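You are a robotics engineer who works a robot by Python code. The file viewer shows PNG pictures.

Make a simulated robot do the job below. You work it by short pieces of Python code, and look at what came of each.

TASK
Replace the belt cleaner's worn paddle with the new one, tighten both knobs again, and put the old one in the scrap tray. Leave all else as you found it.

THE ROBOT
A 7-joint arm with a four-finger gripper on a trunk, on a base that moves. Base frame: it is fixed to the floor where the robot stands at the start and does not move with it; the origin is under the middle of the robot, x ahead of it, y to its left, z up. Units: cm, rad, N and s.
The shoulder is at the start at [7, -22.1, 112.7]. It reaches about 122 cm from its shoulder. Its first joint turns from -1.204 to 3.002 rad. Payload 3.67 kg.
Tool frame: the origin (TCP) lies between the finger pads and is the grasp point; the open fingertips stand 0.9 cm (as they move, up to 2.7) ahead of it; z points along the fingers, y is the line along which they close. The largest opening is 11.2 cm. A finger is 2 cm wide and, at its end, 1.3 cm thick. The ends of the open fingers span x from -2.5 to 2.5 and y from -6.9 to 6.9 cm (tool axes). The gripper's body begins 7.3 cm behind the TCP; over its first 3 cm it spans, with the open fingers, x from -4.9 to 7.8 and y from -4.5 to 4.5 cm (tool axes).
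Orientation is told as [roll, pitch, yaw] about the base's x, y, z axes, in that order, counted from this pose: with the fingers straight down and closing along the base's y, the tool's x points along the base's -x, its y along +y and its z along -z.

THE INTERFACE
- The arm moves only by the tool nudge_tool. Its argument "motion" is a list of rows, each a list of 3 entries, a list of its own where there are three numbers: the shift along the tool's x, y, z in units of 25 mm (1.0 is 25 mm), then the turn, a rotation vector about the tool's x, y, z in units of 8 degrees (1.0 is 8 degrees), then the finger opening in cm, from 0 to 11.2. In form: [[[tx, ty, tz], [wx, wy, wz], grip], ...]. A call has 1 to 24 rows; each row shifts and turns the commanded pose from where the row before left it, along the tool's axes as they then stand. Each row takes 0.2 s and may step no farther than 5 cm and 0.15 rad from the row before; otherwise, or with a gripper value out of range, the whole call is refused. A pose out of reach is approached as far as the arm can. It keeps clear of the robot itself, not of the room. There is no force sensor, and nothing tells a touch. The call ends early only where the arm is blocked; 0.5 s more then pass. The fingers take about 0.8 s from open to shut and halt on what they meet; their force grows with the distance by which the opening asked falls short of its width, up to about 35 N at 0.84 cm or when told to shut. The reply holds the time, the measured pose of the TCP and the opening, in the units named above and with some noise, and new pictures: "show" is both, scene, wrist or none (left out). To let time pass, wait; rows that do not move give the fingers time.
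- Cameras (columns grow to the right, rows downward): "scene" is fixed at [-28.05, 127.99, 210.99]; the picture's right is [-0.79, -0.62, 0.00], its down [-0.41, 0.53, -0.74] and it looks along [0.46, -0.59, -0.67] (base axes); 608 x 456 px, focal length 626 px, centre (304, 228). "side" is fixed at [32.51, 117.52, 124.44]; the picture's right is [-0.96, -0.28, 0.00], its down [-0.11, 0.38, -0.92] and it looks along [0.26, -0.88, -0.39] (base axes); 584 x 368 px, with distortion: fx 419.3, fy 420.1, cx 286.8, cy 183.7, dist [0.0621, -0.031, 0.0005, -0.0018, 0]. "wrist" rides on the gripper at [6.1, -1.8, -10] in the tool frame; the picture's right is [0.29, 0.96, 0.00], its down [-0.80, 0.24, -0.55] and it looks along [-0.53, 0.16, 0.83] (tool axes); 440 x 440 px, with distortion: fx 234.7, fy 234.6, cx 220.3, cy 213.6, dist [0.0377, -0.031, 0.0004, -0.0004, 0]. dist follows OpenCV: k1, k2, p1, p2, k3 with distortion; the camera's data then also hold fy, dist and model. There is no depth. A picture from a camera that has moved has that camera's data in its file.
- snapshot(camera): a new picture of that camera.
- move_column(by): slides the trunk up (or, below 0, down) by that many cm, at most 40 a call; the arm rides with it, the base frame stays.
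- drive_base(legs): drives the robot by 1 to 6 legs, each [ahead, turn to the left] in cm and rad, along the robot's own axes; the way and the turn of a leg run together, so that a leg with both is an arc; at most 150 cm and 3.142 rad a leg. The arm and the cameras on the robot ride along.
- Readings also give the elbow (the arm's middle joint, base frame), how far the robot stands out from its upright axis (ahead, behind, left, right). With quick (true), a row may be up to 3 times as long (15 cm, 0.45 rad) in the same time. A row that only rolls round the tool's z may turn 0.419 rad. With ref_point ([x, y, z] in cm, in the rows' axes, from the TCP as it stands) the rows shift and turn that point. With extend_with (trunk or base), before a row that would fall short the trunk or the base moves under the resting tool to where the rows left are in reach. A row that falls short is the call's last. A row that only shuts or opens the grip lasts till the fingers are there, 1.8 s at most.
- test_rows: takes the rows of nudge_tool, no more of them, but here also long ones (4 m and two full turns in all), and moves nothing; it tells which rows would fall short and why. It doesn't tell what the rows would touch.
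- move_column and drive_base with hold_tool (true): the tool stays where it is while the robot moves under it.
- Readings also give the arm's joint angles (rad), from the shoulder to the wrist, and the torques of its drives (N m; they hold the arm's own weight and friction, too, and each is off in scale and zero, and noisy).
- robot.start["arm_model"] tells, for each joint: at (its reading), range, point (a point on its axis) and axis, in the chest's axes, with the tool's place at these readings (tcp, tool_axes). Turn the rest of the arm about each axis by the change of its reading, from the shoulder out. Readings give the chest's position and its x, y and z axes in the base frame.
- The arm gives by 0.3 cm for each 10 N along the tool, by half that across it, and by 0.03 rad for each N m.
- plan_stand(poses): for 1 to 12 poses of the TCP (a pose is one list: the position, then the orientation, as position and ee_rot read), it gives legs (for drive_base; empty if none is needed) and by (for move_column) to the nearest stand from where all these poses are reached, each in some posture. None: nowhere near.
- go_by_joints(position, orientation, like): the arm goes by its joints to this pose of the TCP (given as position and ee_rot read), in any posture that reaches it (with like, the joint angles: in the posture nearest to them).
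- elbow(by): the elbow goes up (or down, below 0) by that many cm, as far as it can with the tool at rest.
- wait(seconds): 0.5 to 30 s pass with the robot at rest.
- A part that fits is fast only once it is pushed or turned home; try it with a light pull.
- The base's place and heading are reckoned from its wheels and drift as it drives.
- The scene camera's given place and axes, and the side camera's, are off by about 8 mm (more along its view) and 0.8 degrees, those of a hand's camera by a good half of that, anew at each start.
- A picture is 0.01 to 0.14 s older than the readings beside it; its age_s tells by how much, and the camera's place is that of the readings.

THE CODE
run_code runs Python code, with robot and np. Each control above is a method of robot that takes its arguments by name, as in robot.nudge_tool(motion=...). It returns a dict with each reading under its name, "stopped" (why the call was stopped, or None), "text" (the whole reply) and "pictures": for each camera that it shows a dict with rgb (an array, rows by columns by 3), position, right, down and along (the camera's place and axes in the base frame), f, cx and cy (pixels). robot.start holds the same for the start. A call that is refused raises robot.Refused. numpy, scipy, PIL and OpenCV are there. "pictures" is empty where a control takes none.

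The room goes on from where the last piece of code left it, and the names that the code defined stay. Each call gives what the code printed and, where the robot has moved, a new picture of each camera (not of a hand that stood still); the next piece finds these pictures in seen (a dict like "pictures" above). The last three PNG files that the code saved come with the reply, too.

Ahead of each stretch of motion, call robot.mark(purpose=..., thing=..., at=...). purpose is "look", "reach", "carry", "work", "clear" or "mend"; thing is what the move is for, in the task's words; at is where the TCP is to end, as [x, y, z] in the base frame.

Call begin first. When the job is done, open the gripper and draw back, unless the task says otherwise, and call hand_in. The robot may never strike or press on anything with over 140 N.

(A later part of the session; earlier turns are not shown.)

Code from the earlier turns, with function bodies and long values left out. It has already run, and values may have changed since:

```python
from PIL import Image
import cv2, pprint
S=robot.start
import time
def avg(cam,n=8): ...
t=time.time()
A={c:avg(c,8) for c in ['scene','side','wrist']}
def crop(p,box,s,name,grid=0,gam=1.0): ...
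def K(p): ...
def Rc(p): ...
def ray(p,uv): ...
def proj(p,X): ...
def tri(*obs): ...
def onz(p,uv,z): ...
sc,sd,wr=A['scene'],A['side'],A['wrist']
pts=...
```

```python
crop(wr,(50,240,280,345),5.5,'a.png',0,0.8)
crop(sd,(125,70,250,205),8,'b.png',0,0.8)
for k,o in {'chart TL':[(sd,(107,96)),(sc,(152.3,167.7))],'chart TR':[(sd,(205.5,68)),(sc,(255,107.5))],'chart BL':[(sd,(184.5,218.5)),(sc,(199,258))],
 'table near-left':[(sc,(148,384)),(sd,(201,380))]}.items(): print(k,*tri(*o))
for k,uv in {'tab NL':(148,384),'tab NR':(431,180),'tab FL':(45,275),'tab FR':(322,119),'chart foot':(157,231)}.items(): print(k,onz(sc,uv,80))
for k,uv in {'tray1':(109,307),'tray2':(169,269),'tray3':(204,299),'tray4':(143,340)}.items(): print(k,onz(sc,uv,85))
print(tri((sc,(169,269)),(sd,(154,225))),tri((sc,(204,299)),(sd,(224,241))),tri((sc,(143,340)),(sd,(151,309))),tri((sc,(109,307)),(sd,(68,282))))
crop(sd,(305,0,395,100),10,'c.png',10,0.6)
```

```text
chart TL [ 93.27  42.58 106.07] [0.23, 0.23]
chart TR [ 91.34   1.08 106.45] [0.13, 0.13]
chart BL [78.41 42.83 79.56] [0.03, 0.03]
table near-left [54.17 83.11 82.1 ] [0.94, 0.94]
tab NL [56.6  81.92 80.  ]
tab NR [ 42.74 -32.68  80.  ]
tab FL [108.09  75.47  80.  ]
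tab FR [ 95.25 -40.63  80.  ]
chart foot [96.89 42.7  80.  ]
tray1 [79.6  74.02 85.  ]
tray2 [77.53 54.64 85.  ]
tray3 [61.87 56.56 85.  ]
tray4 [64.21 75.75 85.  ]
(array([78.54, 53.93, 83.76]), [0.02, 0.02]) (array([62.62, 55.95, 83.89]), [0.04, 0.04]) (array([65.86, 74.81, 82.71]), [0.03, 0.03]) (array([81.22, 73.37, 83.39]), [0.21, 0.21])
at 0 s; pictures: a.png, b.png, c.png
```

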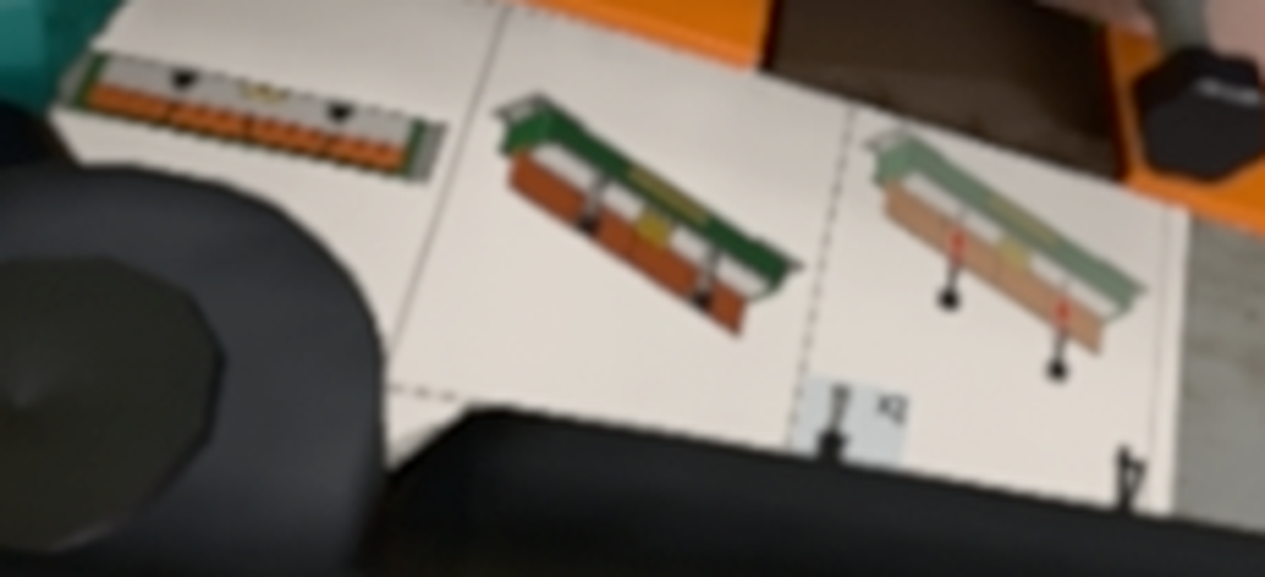

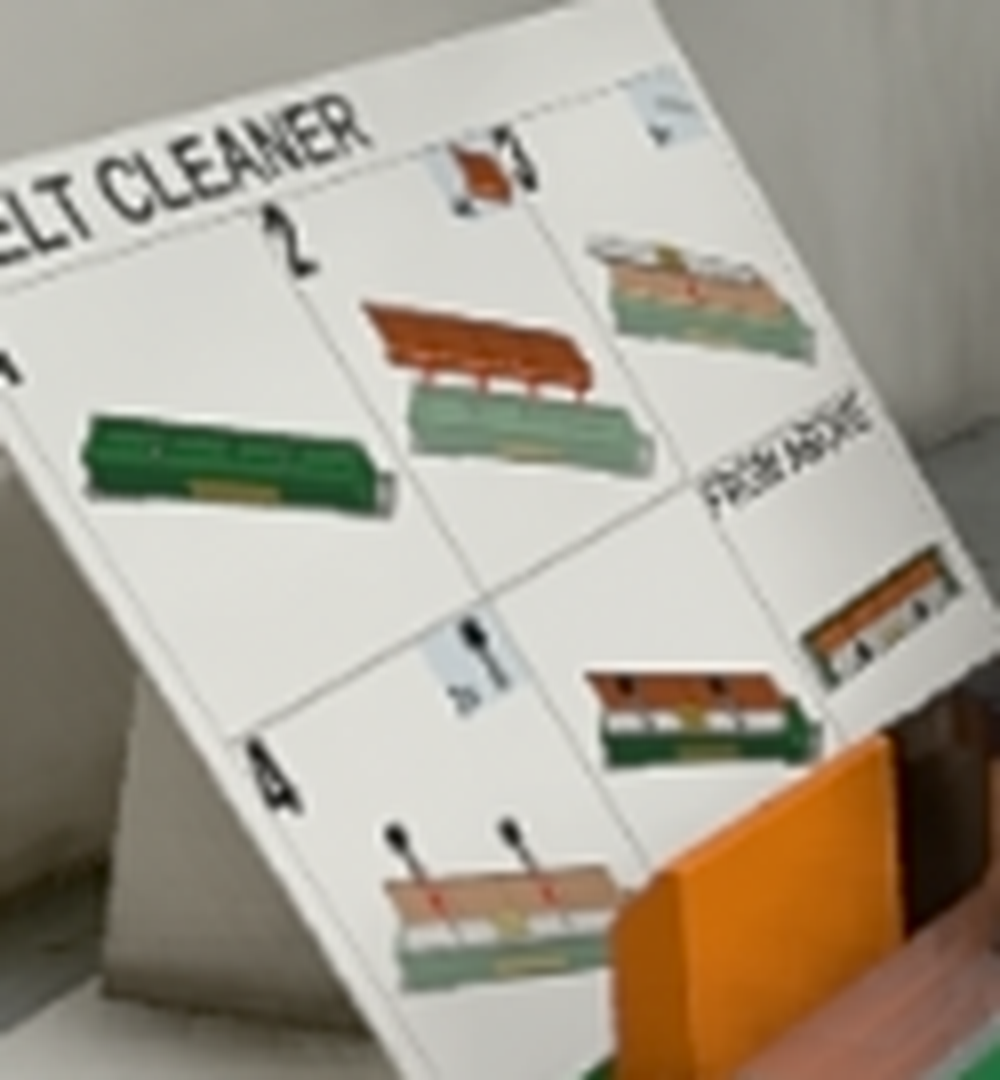

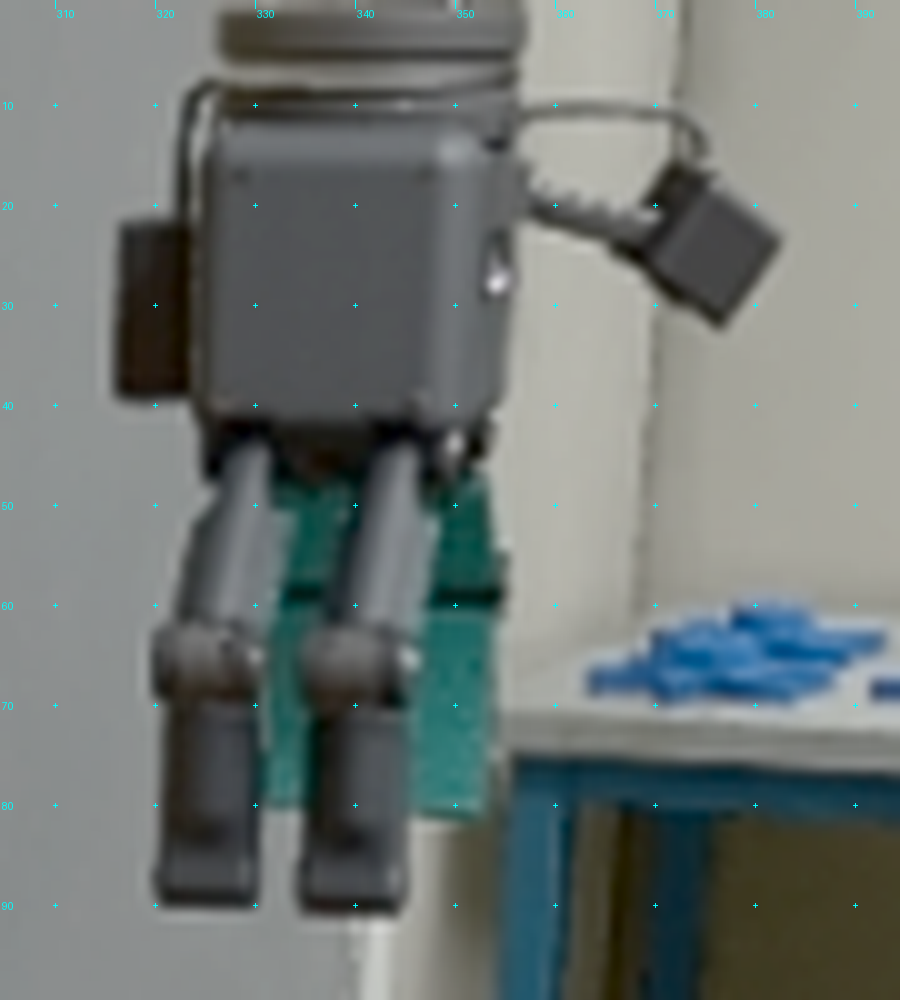

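```python
from scipy.spatial.transform import Rotation as Rot
from scipy.optimize import least_squares
for nm,vs in {'R':[(106,199),(121.5,202.5),(127.5,213.5),(118,224.5),(104,222),(98.5,210)],'L':[(267,254.5),(279,256.5),(281,266),(270,273),(259,270.5),(257,260)]}.items():
    Q=np.array([onz(wr,v,93.9) for v in vs]); c=Q.mean(0); d=Q-c
    print(nm,c,np.hypot(d[:,0],d[:,1]).round(2),(np.degrees(np.arctan2(d[:,1],d[:,0]))%60).round(0))
R0=np.diag([-1.,1,-1])
def Rtool(rpy): return Rot.from_euler('xyz',rpy).as_matrix()@R0
AM=S['arm_model']
def fk(q):
    T=np.eye(4)
    for i in range(7):
        a=np.array(AM['axis'][i]); a=a/np.linalg.norm(a); p=np.array(AM['point'][i])
        R=Rot.from_rotvec(a*(q[i]-AM['at'][i])).as_matrix(); M=np.eye(4); M[:3,:3]=R; M[:3,3]=p-R@p; T=T@M
    return T[:3,:3]@np.array(AM['tcp'])+T[:3,3], T[:3,:3]@np.array(AM['tool_axes']).T
print(fk(S['joint angles']))
import inspect
print([m for m in dir(robot) if not m.startswith('_')])
r=robot.snapshot(camera='wrist'); print(r['text']); print(r.keys())
def Z(yaw): return [0,0,yaw]
print(robot.plan_stand(poses=[[61.3,14.2,95,0,0,0],[64,36.1,95,0,0,0],[55.5,-26,86,0,0,1],[72,65,87,0,0,0],[68.5,30,89,0,0,-1.69],[55,26,85,0,0,-1.69],[65,-8,89,0,0,0]])['text'])
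```

```text
R [61.19666667 14.225      93.9       ] [1.9  1.98 1.79 1.9  2.09 1.66] [26. 31. 40. 23. 32. 36.]
L [63.93  36.275 93.9  ] [1.84 1.9  1.9  2.01 1.93 1.9 ] [31. 34. 32. 28. 35. 25.]
(array([48.10348069, 24.38389976, -4.32204447]), array([[-9.99999424e-01,  1.48386607e-03,  6.33431399e-04],
       [ 1.48398937e-03,  9.99999258e-01,  3.20523218e-04],
       [-6.33045335e-04,  3.20742884e-04, -1.00000007e+00]]))
['Refused', 'start']
taken
dict_keys(['stopped', 'text', 'taken', 'pictures'])
legs: [[0.0, 0.983], [27.04, 0.0], [0.0, -0.983]]
by: 0.0
at 0 s; pictures: scene, wrist, side
```

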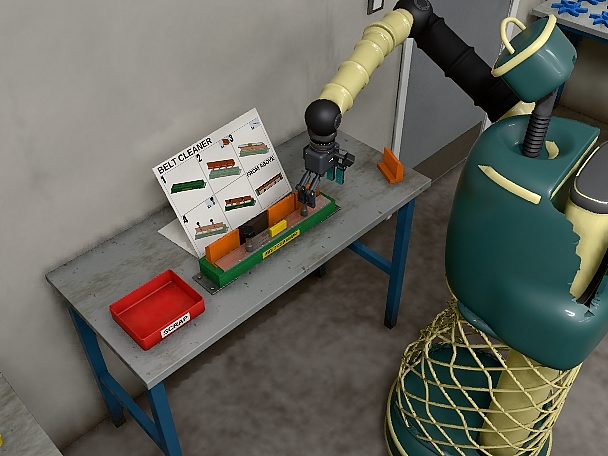

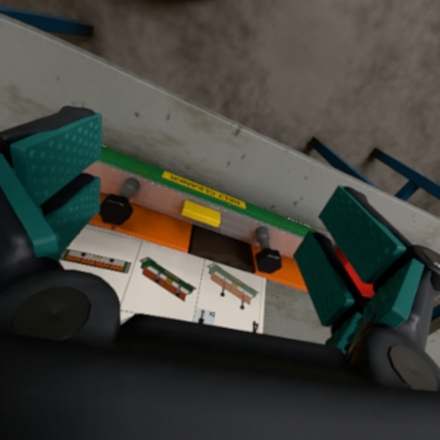

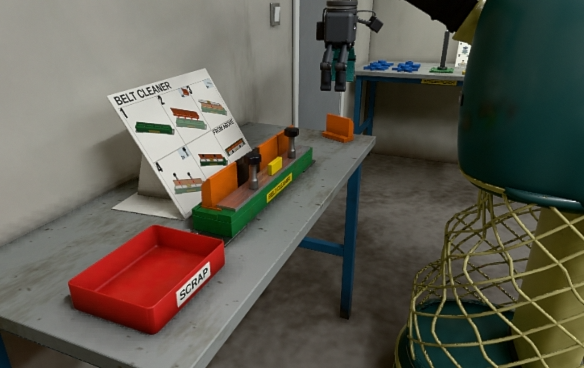

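```python
D=np.radians
class St: pass
C=St(); C.p=np.array([48.08,24.37,108.38]); C.yaw=0.0; C.g=11.2; C.tilt=np.zeros(3)
def RR(yaw,tilt=(0,0,0)): return Rot.from_rotvec(tilt).as_matrix()@Rtool([0,0,yaw])
def torows(seq,p0=None,R_0=None):
    p=C.p.copy() if p0 is None else np.array(p0,float); R=RR(C.yaw,C.tilt) if R_0 is None else R_0; rows=[]
    for s in seq:
        q,yaw,g=s[:3]; R2=RR(yaw,s[3] if len(s)>3 else (0,0,0))
        t=R.T@(np.array(q,float)-p)/2.5; w=Rot.from_matrix(R.T@R2).as_rotvec()/D(8)
        t[np.abs(t)<1e-9]=0; w[np.abs(w)<1e-9]=0
        rows.append([[float(x) for x in t],[float(x) for x in w],float(np.clip(g,0,11.2))]); p=np.array(q,float); R=R2
    return rows
def test(seq):
    r=robot.test_rows(motion=torows(seq)); print(r['text'])
kR=np.array([61.25,14.25]); kL=np.array([63.95,36.2])
for k in (kR,kL):
    seq=[([*k,100],D(-100),6)]+[([*k,95],D(a),6) for a in (-180,-209,-220,-230,-240,-250,-260,-270)]
    test(seq)
    seq=[([*k,100],D(0),6)]+[([*k,95],D(a),6) for a in (60,80,90,100,110,120,130)]
    test(seq)
```

```text
every row is in reach
would fall short: row 4, 5, 6, 7, 8 (row 4: joint 7 at its end (1 is at the shoulder); short by 0.1 cm and 0.122 rad; another posture of the arm reaches the last pose; with extend_with the robot looks for a place from which the rows are in reach)
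every row is in reach
would fall short: row 4, 5, 6, 7, 8 (row 4: joint 7 at its end (1 is at the shoulder); short by 0.0 cm and 0.175 rad; another posture of the arm reaches the last pose; with extend_with the robot looks for a place from which the rows are in reach)
at 0 s; pictures: scene, wrist, side
```

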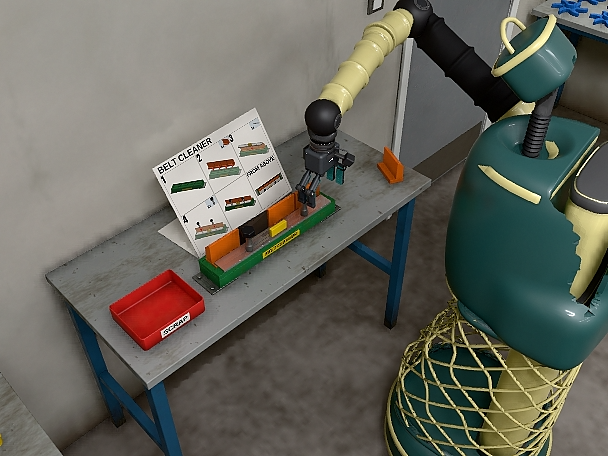

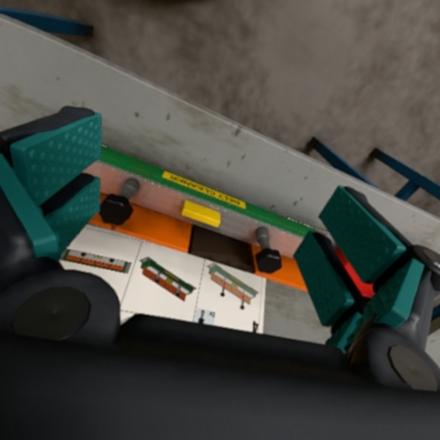

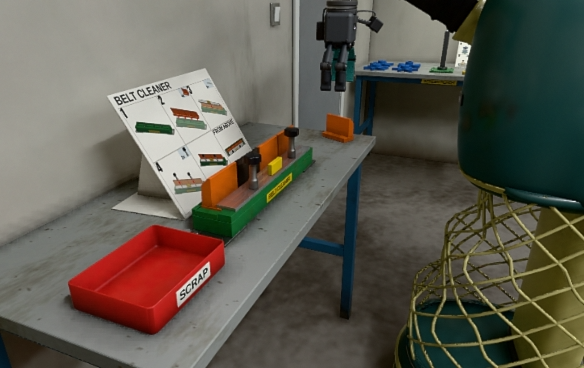

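```python
LOG=[]; VIEWS=[]
def short(r):
    return f"t={r['time_s']} pos={r['position']} rot={r['ee_rot']} g={r['grip_width']} q={r['joint angles']} tq={r['joint torques']} chest={r['chest position']} stop={r['stopped']}"
def run(seq,show=None,verbose=True,**kw):
    r=None
    for i in range(0,len(seq),24):
        part=seq[i:i+24]
        a=dict(motion=torows(part),**kw)
        if show: a['show']=show
        r=robot.nudge_tool(**a)
        s=part[-1]; C.p=np.array(s[0],float); C.yaw=s[1]; C.g=s[2]; C.tilt=np.array(s[3] if len(s)>3 else (0,0,0),float); C.r=r
        LOG.append((C.p.copy(),C.yaw,C.g,{k:v for k,v in r.items() if k!='pictures'}))
        if verbose: print(short(r)); print('   err',(np.array(r['position'])-C.p).round(2),'roterr',Rot.from_matrix(Rtool(r['ee_rot'])@RR(C.yaw,C.tilt).T).as_rotvec().round(3))
        if r['stopped']: print(r['text']); break
    return r
def path(wps,v=4.5,w=0.145,rad=4.0,ease=1.5):
    """wps: list of (pos,yaw,grip[,tilt]); rounded corners, eased ends"""
    def vec(s): return np.r_[np.array(s[0],float),s[1],s[2],np.array(s[3] if len(s)>3 else (0,0,0),float)]
    W=[vec((C.p,C.yaw,C.g,C.tilt))]+[vec(s) for s in wps]
    pts=[W[0]]
    for i in range(1,len(W)-1):
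        a,b,c=W[i-1],W[i],W[i+1]
        la=np.linalg.norm(b[:3]-a[:3]); lc=np.linalg.norm(c[:3]-b[:3])
        fa=min(.5,rad/max(la,1e-6)); fc=min(.5,rad/max(lc,1e-6))
        A_=b+(a-b)*fa; C_=b+(c-b)*fc
        for t in np.linspace(0,1,13): pts.append((1-t)**2*A_+2*t*(1-t)*b+t*t*C_)
    pts.append(W[-1]); pts=np.array(pts); d=np.diff(pts,axis=0)
    cost=np.maximum(np.linalg.norm(d[:,:3],axis=1)/v,np.sqrt(d[:,3]**2+(d[:,5:]**2).sum(1))/w)+1e-9
    s=np.r_[0,np.cumsum(cost)]; L=s[-1]
    n=int(np.ceil(L))
    while True:
        k=np.arange(n)+.5; sp=np.minimum(1,np.minimum(k,n-k)/ease) if ease>0 else np.ones(n)
        if sp.sum()>=L: break
        n+=1
    ss=np.cumsum(sp)/sp.sum()*L
    out=np.stack([np.interp(ss,s,pts[:,j]) for j in range(pts.shape[1])],1)
    return [(o[:3],o[3],o[4],o[5:]) for o in out]
def hold(g,n=1): return [(C.p.copy(),C.yaw,g,C.tilt.copy())]*n
def look(tag,cams=('wrist',),n=4):
    out={c:avg(c,n) for c in cams}
    out['tag']=tag; out['cmd']=(C.p.copy(),C.yaw,C.g,C.tilt.copy()); out['r']={k:v for k,v in C.r.items() if k!='pictures'}
    VIEWS.append(out); return out
C.r=S
VIEWS.append(dict(A,tag='start',cmd=(C.p.copy(),0.,11.2,np.zeros(3)),r={k:v for k,v in S.items() if k!='pictures'}))
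robot.mark(purpose='reach',thing='left knob',at=[63.95,36.2,95.1])
r=run(path([([58.5,32,103.5],D(-105),8.4)]))
print(r['text'])
V1=look('halfway',('wrist','side','scene'))
r=run(path([([63.95,36.2,98.5],D(-209),5.6)]))
V2=look('hoverL',('wrist','side','scene'))
crop(V1['wrist'],(0,0,440,440),2.4,'a.png',20,0.75)
crop(V2['wrist'],(0,0,440,440),2.4,'b.png',20,0.75)
crop(V2['side'],(200,70,330,215),7.5,'c.png',10,0.7)
```

```text
t=3.2 pos=[58.59, 31.96, 103.32] rot=[0.0, -0.002, -1.832] g=8.4 q=[2.217, -0.131, 1.159, 1.573, 2.276, 1.168, 0.105] tq=[47.28, 13.88, 11.76, -13.31, -0.41, -0.26, 0.68] chest=[0.01, -0.03, 112.88] stop=None
   err [ 0.09 -0.04 -0.18] roterr [-0.002  0.001  0.001]
time_s: 3.2
position: [58.59, 31.96, 103.32]
ee_rot: [0.0, -0.002, -1.832]
grip_width: 8.4
joint angles: [2.217, -0.131, 1.159, 1.573, 2.276, 1.168, 0.105]
joint torques: [47.28, 13.88, 11.76, -13.31, -0.41, -0.26, 0.68]
elbow: [48.73, -11.87, 142.17]
joints allow a turn about the tool's z of: [1.396, -3.316]
trunk travel left (down, up): [-57.5, 26.5]
robot x, y, heading: [-0.12, -0.29, -0.003]
stands out: [65.3, 28.0, 40.9, 30.0]
chest position: [0.01, -0.03, 112.88]
chest axes: [[1.0, 0.0, -0.0004], [0.0, 1.0, 0.0002], [0.0004, -0.0002, 1.0]]
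t=6.5 pos=[63.91, 36.23, 98.56] rot=[0.003, -0.002, 2.635] g=5.59 q=[2.142, -0.246, 1.068, 1.375, 2.314, 1.152, 1.81] tq=[49.4, 15.31, 11.11, -13.46, -0.47, -0.02, 0.59] chest=[-0.05, 0.08, 112.69] stop=None
   err [-0.04  0.03  0.06] roterr [-0.002  0.003 -0.   ]
at 7 s; pictures: scene, wrist, side, a.png, b.png, c.png
```

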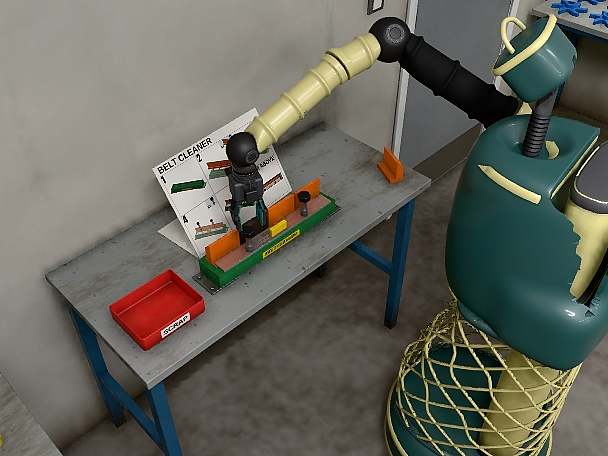

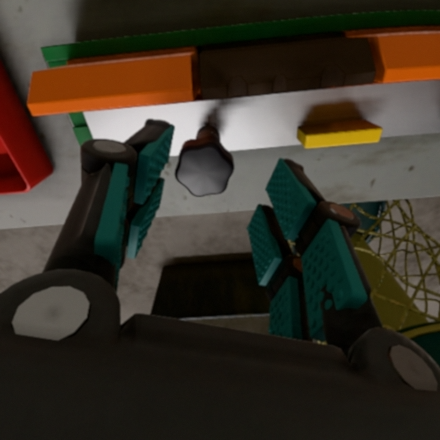

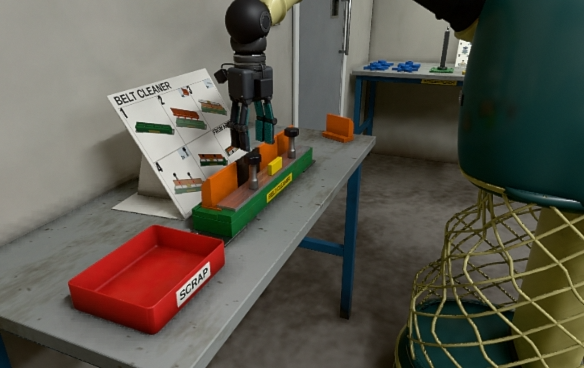

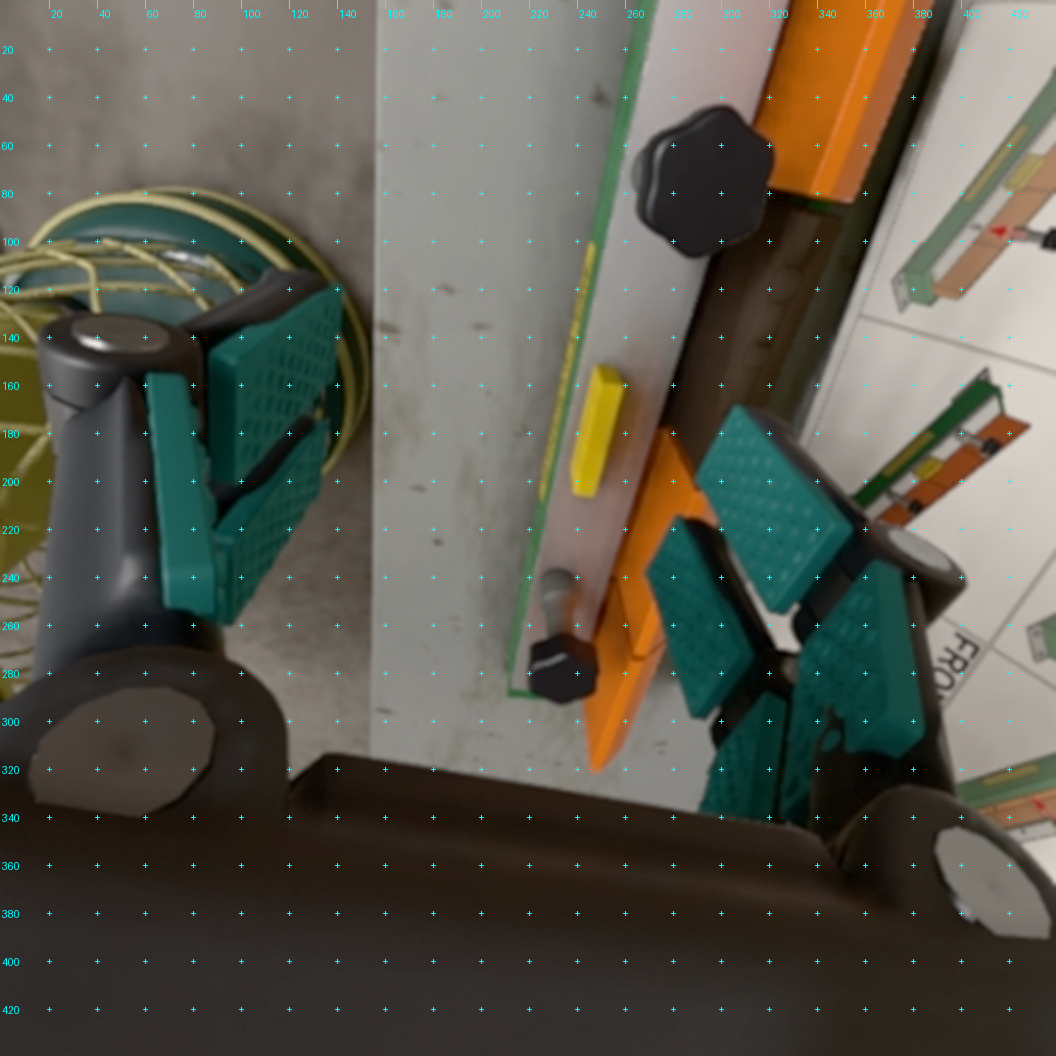

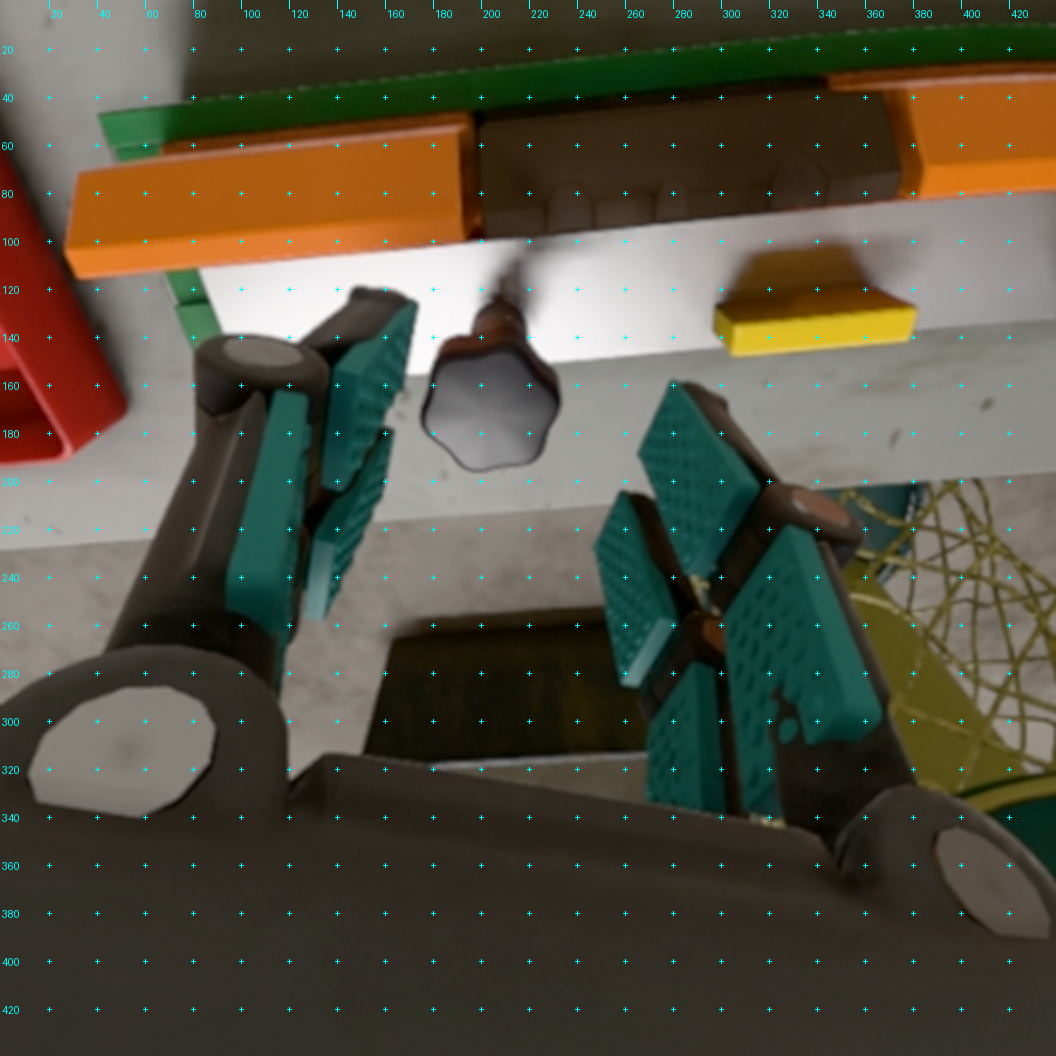

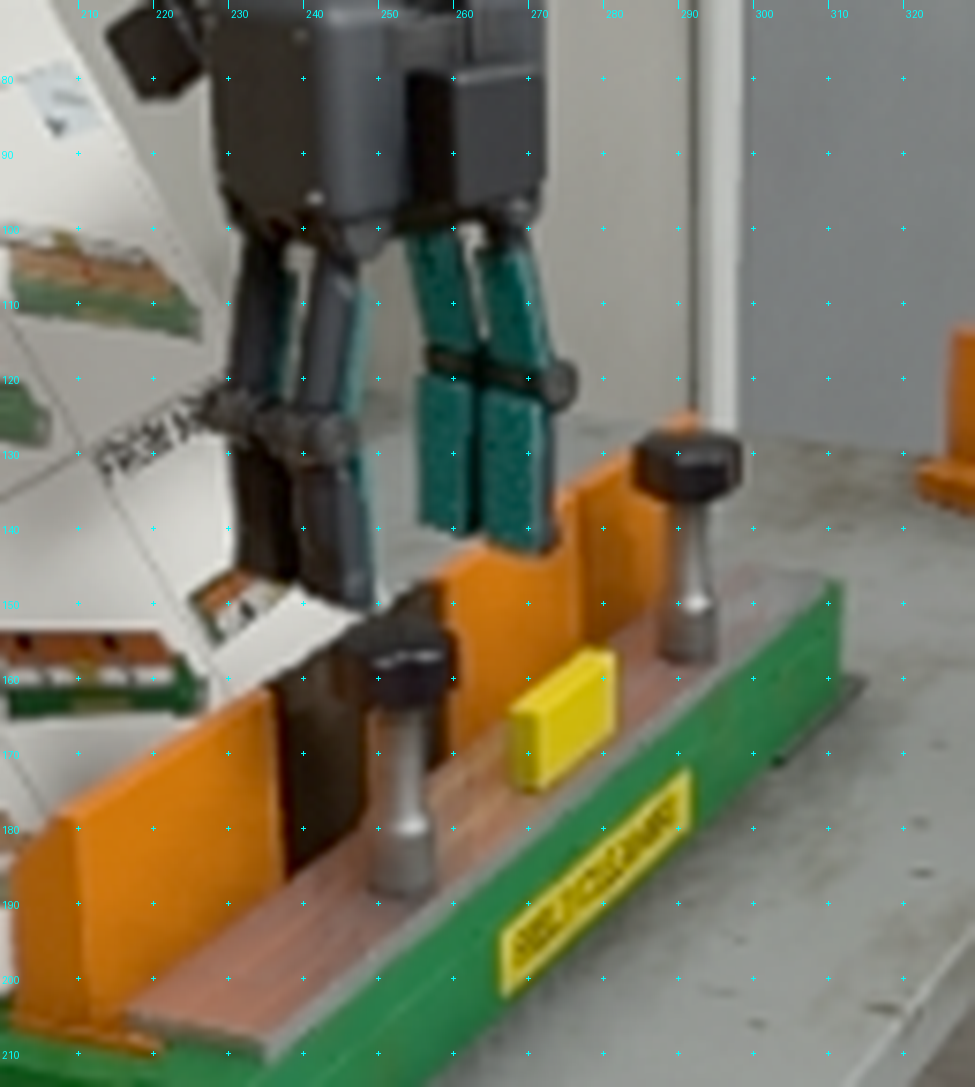

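```python
crop(V1['wrist'],(230,30,365,215),6,'a.png',10,0.7)
crop(V2['wrist'],(130,80,310,240),6.5,'b.png',10,0.7)
crop(V1['wrist'],(190,160,320,330),6.5,'c.png',10,0.7)
def cam_in_tool(V):
    p=V['wrist']; R=Rtool(V['r']['ee_rot']); P=np.array(V['r']['position'])
    return R.T@(p['position']-P), Rc(p)@R
for V in VIEWS: print(*cam_in_tool(V))
for _ in range(3):
    p=robot.snapshot(camera='wrist')['pictures']['wrist']; print(p['position'],p['along'],p['right'])
```

```text
[ 6.09800391 -1.92608904 -9.92390696] [[ 0.28656116  0.95806136  0.00106689]
 [-0.79672377  0.23892241 -0.55511018]
 [-0.53208452  0.158223    0.83177614]]
[  6.14259476  -1.84406141 -10.12230543] [[ 0.28650712  0.95807732 -0.00122897]
 [-0.79770608  0.23783824 -0.55416422]
 [-0.53063988  0.15975235  0.83240645]]
[ 6.20199829 -1.63851108 -9.97738436] [[ 2.89285135e-01  9.57242821e-01  5.40135864e-04]
 [-7.96464922e-01  2.41009915e-01 -5.54578983e-01]
 [-5.30996929e-01  1.60001257e-01  8.32130915e-01]]
[ 70.16  34.67 108.52] [-0.5446  0.1164 -0.8306] [-0.2115 -0.9774  0.0018]
[ 70.16  34.67 108.52] [-0.5446  0.1164 -0.8306] [-0.2115 -0.9774  0.0018]
[ 70.16  34.67 108.52] [-0.5446  0.1164 -0.8306] [-0.2115 -0.9774  0.0018]
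at 7 s; pictures: a.png, b.png, c.png
```

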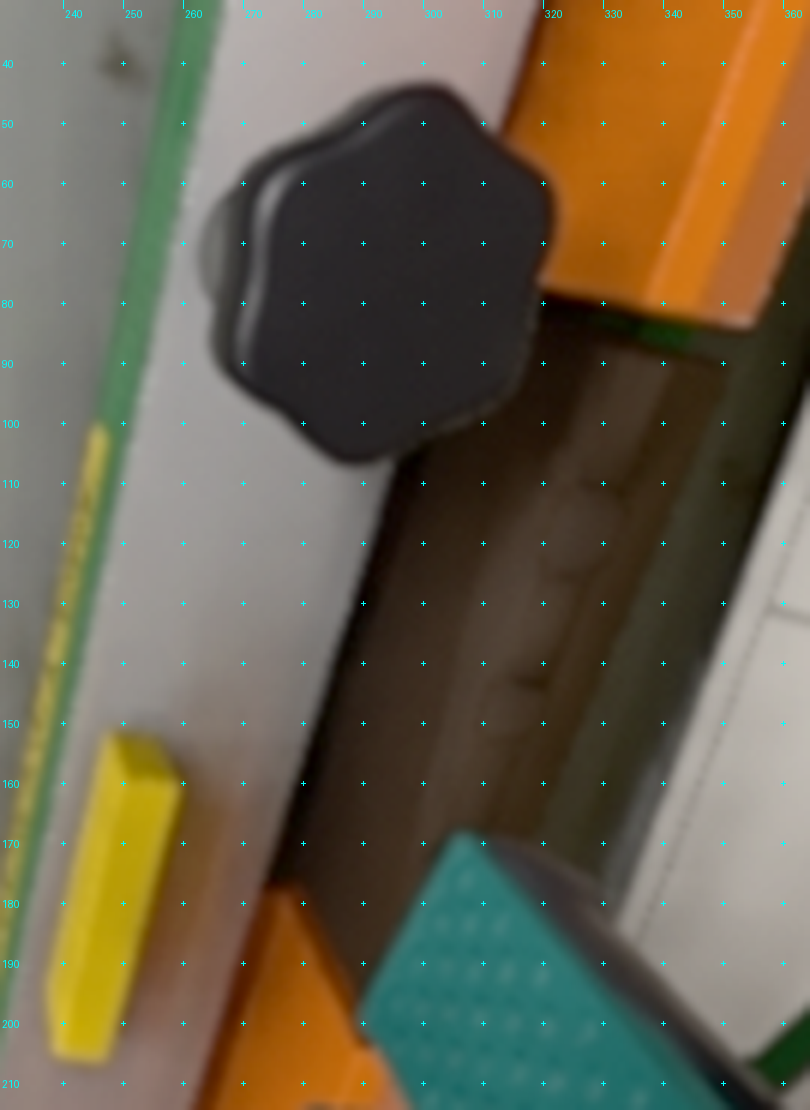

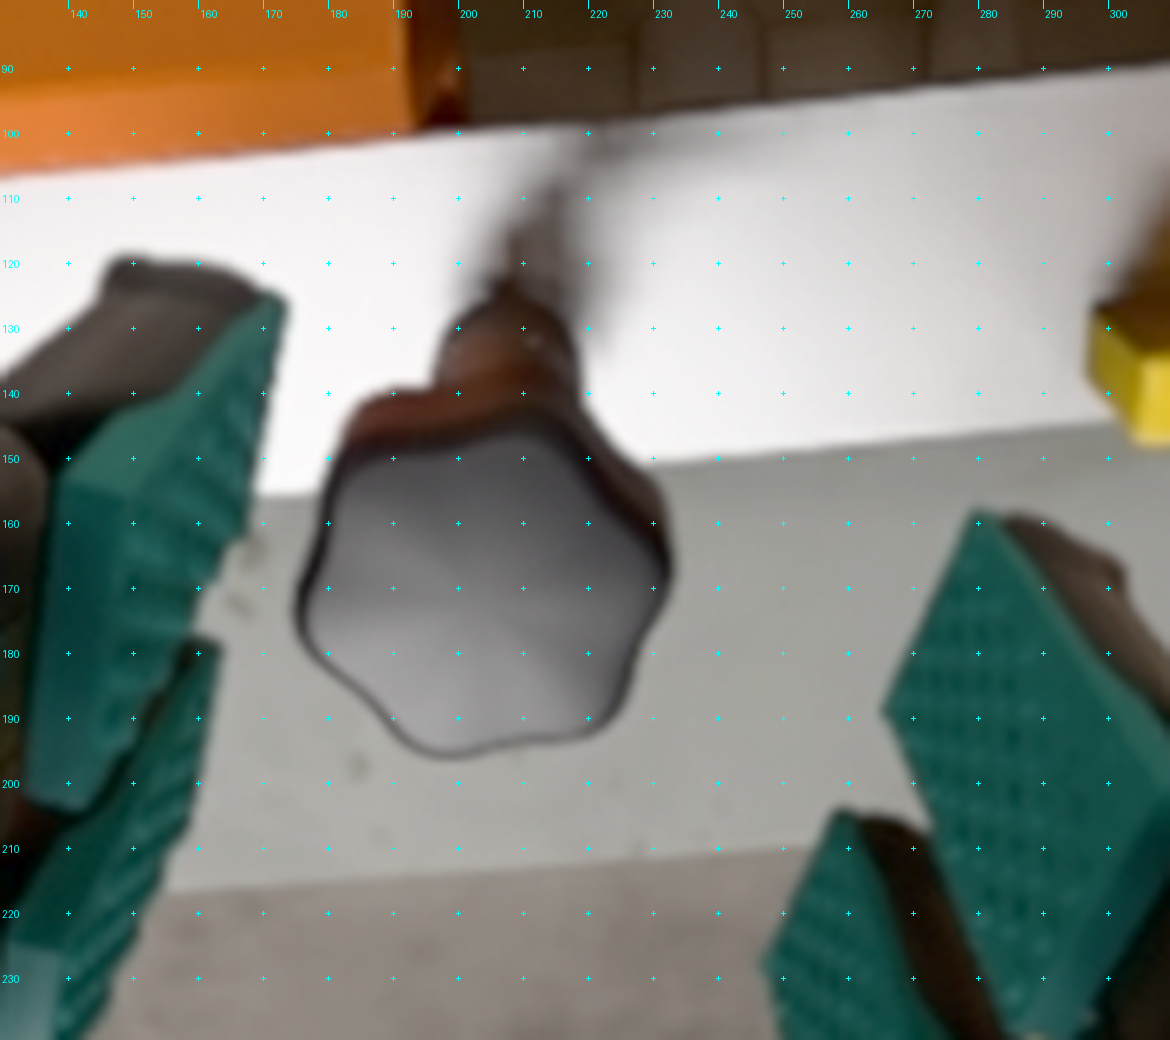

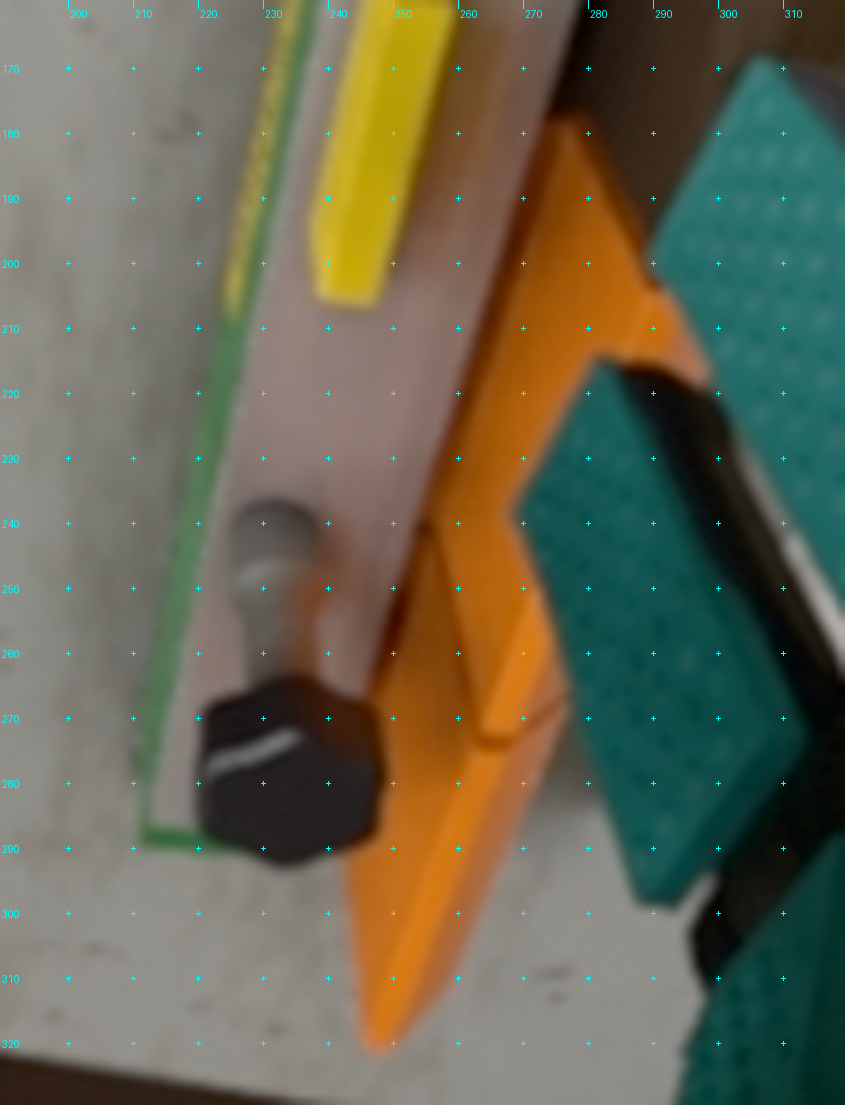

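```python
HE0_p=np.array([6.1,-1.8,-10.]); 
HE0_R=Rot.from_matrix(np.array([cam_in_tool(V)[1] for V in VIEWS])).mean().as_matrix()
def toolpose(V,usecmd=True):
    R1=Rtool(V['r']['ee_rot']); P1=np.array(V['r']['position'])
    p=V['wrist']; R2=Rc(p).T@HE0_R; P2=p['position']-R2@HE0_p
    Ps=[P1,P2]; Rs=[R1,R2]
    if usecmd: Ps.append(V['cmd'][0]); Rs.append(RR(V['cmd'][1],V['cmd'][3]))
    return np.mean(Ps,0),Rot.from_matrix(np.array(Rs)).mean().as_matrix()
def mkcam(p,pos,M):
    q=dict(p); q['position']=np.array(pos); q['right'],q['down'],q['along']=M; return q
def wcam(V,he,dv=np.zeros(6),usecmd=True):
    P,R=toolpose(V,usecmd); P=P+dv[:3]; R=Rot.from_rotvec(dv[3:]).as_matrix()@R
    return mkcam(V['wrist'],P+R@(HE0_p+he[:3]),HE0_R@Rot.from_rotvec(he[3:]).as_matrix().T@R.T),P,R
def fcam(p,d): return mkcam(p,p['position']+d[:3],Rc(p)@Rot.from_rotvec(d[3:]).as_matrix().T)
OBS={
'kL':[(0,(269,263.3)),('sd',(252.5,155.3)),('sc',(247.7,229.3)),(1,(295.3,76.2)),(2,(204.2,171.7))],
'kR':[(0,(113.5,212)),('sd',(291.2,129.2)),(1,(234,282.3)),('sc',(304.5,194.5))],
'kLf':[(0,(261.5,232)),('sd',(253.3,187.3)),('sc',(249.2,248.5))],
'kRf':[(0,(131.5,185)),('sd',(291.3,156.5)),('sc',(303.7,213)),(1,(231.7,242))],
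'yNL':[(0,(219.3,221.5)),('sd',(271,164.8)),('sc',(271.3,229)),(1,(249.8,158.7)),(2,(304.5,148.3))],
'yNR':[(0,(183,208.8)),('sd',(281.5,156.8)),('sc',(286.3,220.7)),(1,(238.3,205.7)),(2,(380.3,141.3))],
'yFL':[(0,(217.8,227.5)),('sd',(267.3,164)),(1,(260,160.3)),(2,(304.7,134.5))],
'yFR':[(0,(180.7,214.5)),('sd',(277.5,156)),(1,(247.3,206.7)),(2,(381.7,127.7))],
'ybNL':[(0,(219.8,211.5)),('sd',(271.3,175)),('sc',(272,237)),(1,(247.5,151.5))],
'ybNR':[(0,(185,199.3)),('sd',(281.7,166.8)),('sc',(286.5,228)),(1,(237,193))],
'labtl':[(0,(245.8,209)),('sd',(266.2,194)),('sc',(262.3,253)),(1,(247.3,100.3))],
'labtr':[(0,(161,177)),('sd',(291.5,171.7)),('sc',(299,228.5)),(1,(226,209.5))],
'p1R':[(0,(254.8,272.5)),('sd',(235.8,161.5)),('sc',(238,228)),(1,(335.7,80.7)),(2,(194,100.3))],
'p1L':[('sd',(209,178.5)),('sc',(208.5,246.5)),(2,(30.5,115.5))],
'p3L':[(0,(188,247.5)),('sd',(258.5,147)),('sc',(267.3,209.5)),(2,(382,81.5))],
'p3R':[(0,(114.5,227)),('sd',(276.3,135.3)),('sc',(293.3,192.7)),(1,(263,272.5))],
'gNR':[('sd',(312,147)),('sc',(334.7,200)),(1,(210.7,289.7))],
'gFL':[('sd',(191.5,209)),('sc',(198.3,259.8)),(2,(44,60))],
'gNL':[('sd',(230.5,215.5)),('sc',(218.5,275.5))],
'ntoe':[('sd',(343.5,142.3)),('sc',(390,183.7))],
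'ntf':[('sd',(326.5,113.8)),('sc',(383.7,147))],
}
del OBS['gFL']
# finger pad tip corners: (view, camera, x, side, uv)
FO=[(2,'w',2.5,1,(279.5,157.5)),(2,'w',.5,1,(265,189)),(2,'w',-.5,1,(258,203.5)),(2,'w',-2.5,1,(246.3,228)),
(2,'w',2.5,-1,(174,126)),(2,'w',.5,-1,(167.3,161)),(2,'w',-.5,-1,(163.7,179)),(2,'w',-2.5,-1,(158.5,206)),
(1,'w',2.5,1,(306,167.5)),(1,'w',.5,1,(289,198.5)),(1,'w',-.5,1,(281,213.7)),(1,'w',-2.5,1,(268,238.5)),
(0,'w',2.5,1,(341,186)),(0,'w',.5,1,(319,217)),(0,'w',-.5,1,(310,231.5)),(0,'w',-2.5,1,(293,255.5)),
(0,'w',2.5,-1,(101,114)),(0,'w',-.5,-1,(99.5,177)),(0,'w',-2.5,-1,(99.5,211)),
(2,'sd',2.5,1,(255.5,139.5)),(2,'sd',-2.5,1,(271,143.3)),(0,'sd',2.5,-1,(353,81.5))]
def BA(OBS,FO,views,verbose=True):
    names=list(OBS); nv=len(views)
    def cams(x):
        c={'sd':fcam(sd,x[6:12]),'sc':fcam(sc,x[12:18])}; T={}
        for j,i in enumerate(views):
            c[i],P,R=wcam(VIEWS[i],x[:6],x[24+6*j:30+6*j]); T[i]=(P,R)
        return c,T
    x0=np.zeros(24+6*nv); x0[18:21]=[0.9,2.0,2.5]
    c,_=cams(x0); x0=np.r_[x0,np.concatenate([tri(*[(c[k],uv) for k,uv in OBS[n]])[0] for n in names])]
    def res(x,lab=None):
        c,T=cams(x); o=[]
        for j,n in enumerate(names):
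            X=x[24+6*nv+3*j:27+6*nv+3*j]
            for k,uv in OBS[n]:
                o.append((proj(c[k],X)-uv)/0.6)
                if lab is not None: lab.append((n,k,(o[-1]*.6).round(1)))
        for i,k,fx,s,uv in FO:
            P,R=T[i]; w=VIEWS[i]['r']['grip_width']
            X=P+R@np.array([fx-np.sign(abs(fx)-1.5)*np.sign(fx)*x[21],s*(w/2+x[22]),x[18+i]])
            o.append((proj(c[i if k=='w' else k],X)-uv)/0.8)
            if lab is not None: lab.append((('f',i,fx,s),k,(o[-1]*.8).round(1)))
        o+= [x[:3]/.45,x[3:6]/.008,x[6:9]/.8,x[9:12]/.014,x[12:15]/.8,x[15:18]/.014,[(x[18]-.9)/.08,x[21]/.07,x[22]/.07,x[23]]]
        for j in range(nv): o+=[x[24+6*j:27+6*j]/.06,x[27+6*j:30+6*j]/.002]
        return np.concatenate(o)
    s=least_squares(res,x0,loss='soft_l1',f_scale=1.5,x_scale='jac'); x=s.x
    sig=np.sqrt(np.diag(np.linalg.inv(s.jac.T@s.jac)))
    lab=[]; res(x,lab)
    if verbose:
        print('he',x[:6].round(4),sig[:6].round(3)); print('sd',x[6:12].round(3),'sc',x[12:18].round(3)); print('tip',x[18:23].round(2))
        print('dv',x[24:24+6*nv].reshape(-1,6).round(3))
        print([l for l in lab if np.abs(l[2]).max()>1.1])
    PT={n:x[24+6*nv+3*j:27+6*nv+3*j] for j,n in enumerate(names)}
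    if verbose:
        for j,n in enumerate(names): print(n,PT[n].round(2),sig[24+6*nv+3*j:27+6*nv+3*j].round(2))
    return x,cams(x)[0],PT
xb,CAM,PT=BA(OBS,FO,[0,1,2])
HE=xb[:6]
crop(V2['wrist'],(280,10,440,160),7,'a.png',10,0.7)
crop(V2['wrist'],(10,30,220,160),5.5,'b.png',10,0.7)
crop(V2['scene'],(230,160,345,260),10,'c.png',10,0.7)
```

```text
he [-0.2664  0.1713  0.4541 -0.0087  0.0005 -0.0079] [0.046 0.044 0.096 0.003 0.003 0.002]
sd [ 0.17  -0.27  -0.189  0.002  0.002  0.   ] sc [ 0.054  0.24  -0.242  0.002  0.003  0.004]
tip [0.88 2.11 2.57 0.02 0.05]
dv [[-0.013  0.03   0.003  0.001  0.     0.001]
 [-0.007 -0.025  0.005 -0.     0.     0.   ]
 [ 0.019 -0.004 -0.005  0.    -0.    -0.   ]]
[('p1R', 0, array([ 0.4, -1.3])), ('p3L', 0, array([-0.9,  1.5])), (('f', 0, 2.5, 1), 'w', array([-1.8, -0.3])), (('f', 0, -2.5, -1), 'w', array([-1.2, -0.4]))]
kL [63.91 36.96 93.79] [0.06 0.05 0.13]
kR [61.17 15.13 93.77] [0.09 0.11 0.16]
kLf [63.87 37.02 86.34] [0.12 0.11 0.19]
kRf [61.28 15.08 86.29] [0.1  0.12 0.2 ]
yNL [62.15 29.06 88.93] [0.06 0.06 0.16]
yNR [61.44 23.13 88.97] [0.06 0.08 0.16]
yFL [63.26 29.03 88.97] [0.06 0.07 0.16]
yFR [62.52 23.11 88.96] [0.06 0.08 0.16]
ybNL [62.19 28.95 86.18] [0.08 0.09 0.19]
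ybNR [61.44 23.25 86.13] [0.09 0.11 0.21]
labtl [61.97 33.84 83.4 ] [0.08 0.08 0.19]
labtr [60.29 18.73 83.23] [0.1  0.12 0.22]
p1R [67.84 36.68 91.81] [0.06 0.06 0.16]
p1L [69.14 47.2  91.79] [0.08 0.12 0.16]
p3L [66.47 25.24 91.66] [0.07 0.1  0.18]
p3R [65.2  14.81 91.81] [0.12 0.12 0.18]
gNR [58.3   3.07 85.39] [0.13 0.35 0.3 ]
gNL [64.06 49.37 85.36] [0.25 0.36 0.34]
ntoe [ 52.52 -20.75  79.94] [0.32 0.72 0.49]
ntf [ 60.23 -27.63  87.74] [0.37 0.78 0.49]
at 7 s; pictures: a.png, b.png, c.png
```

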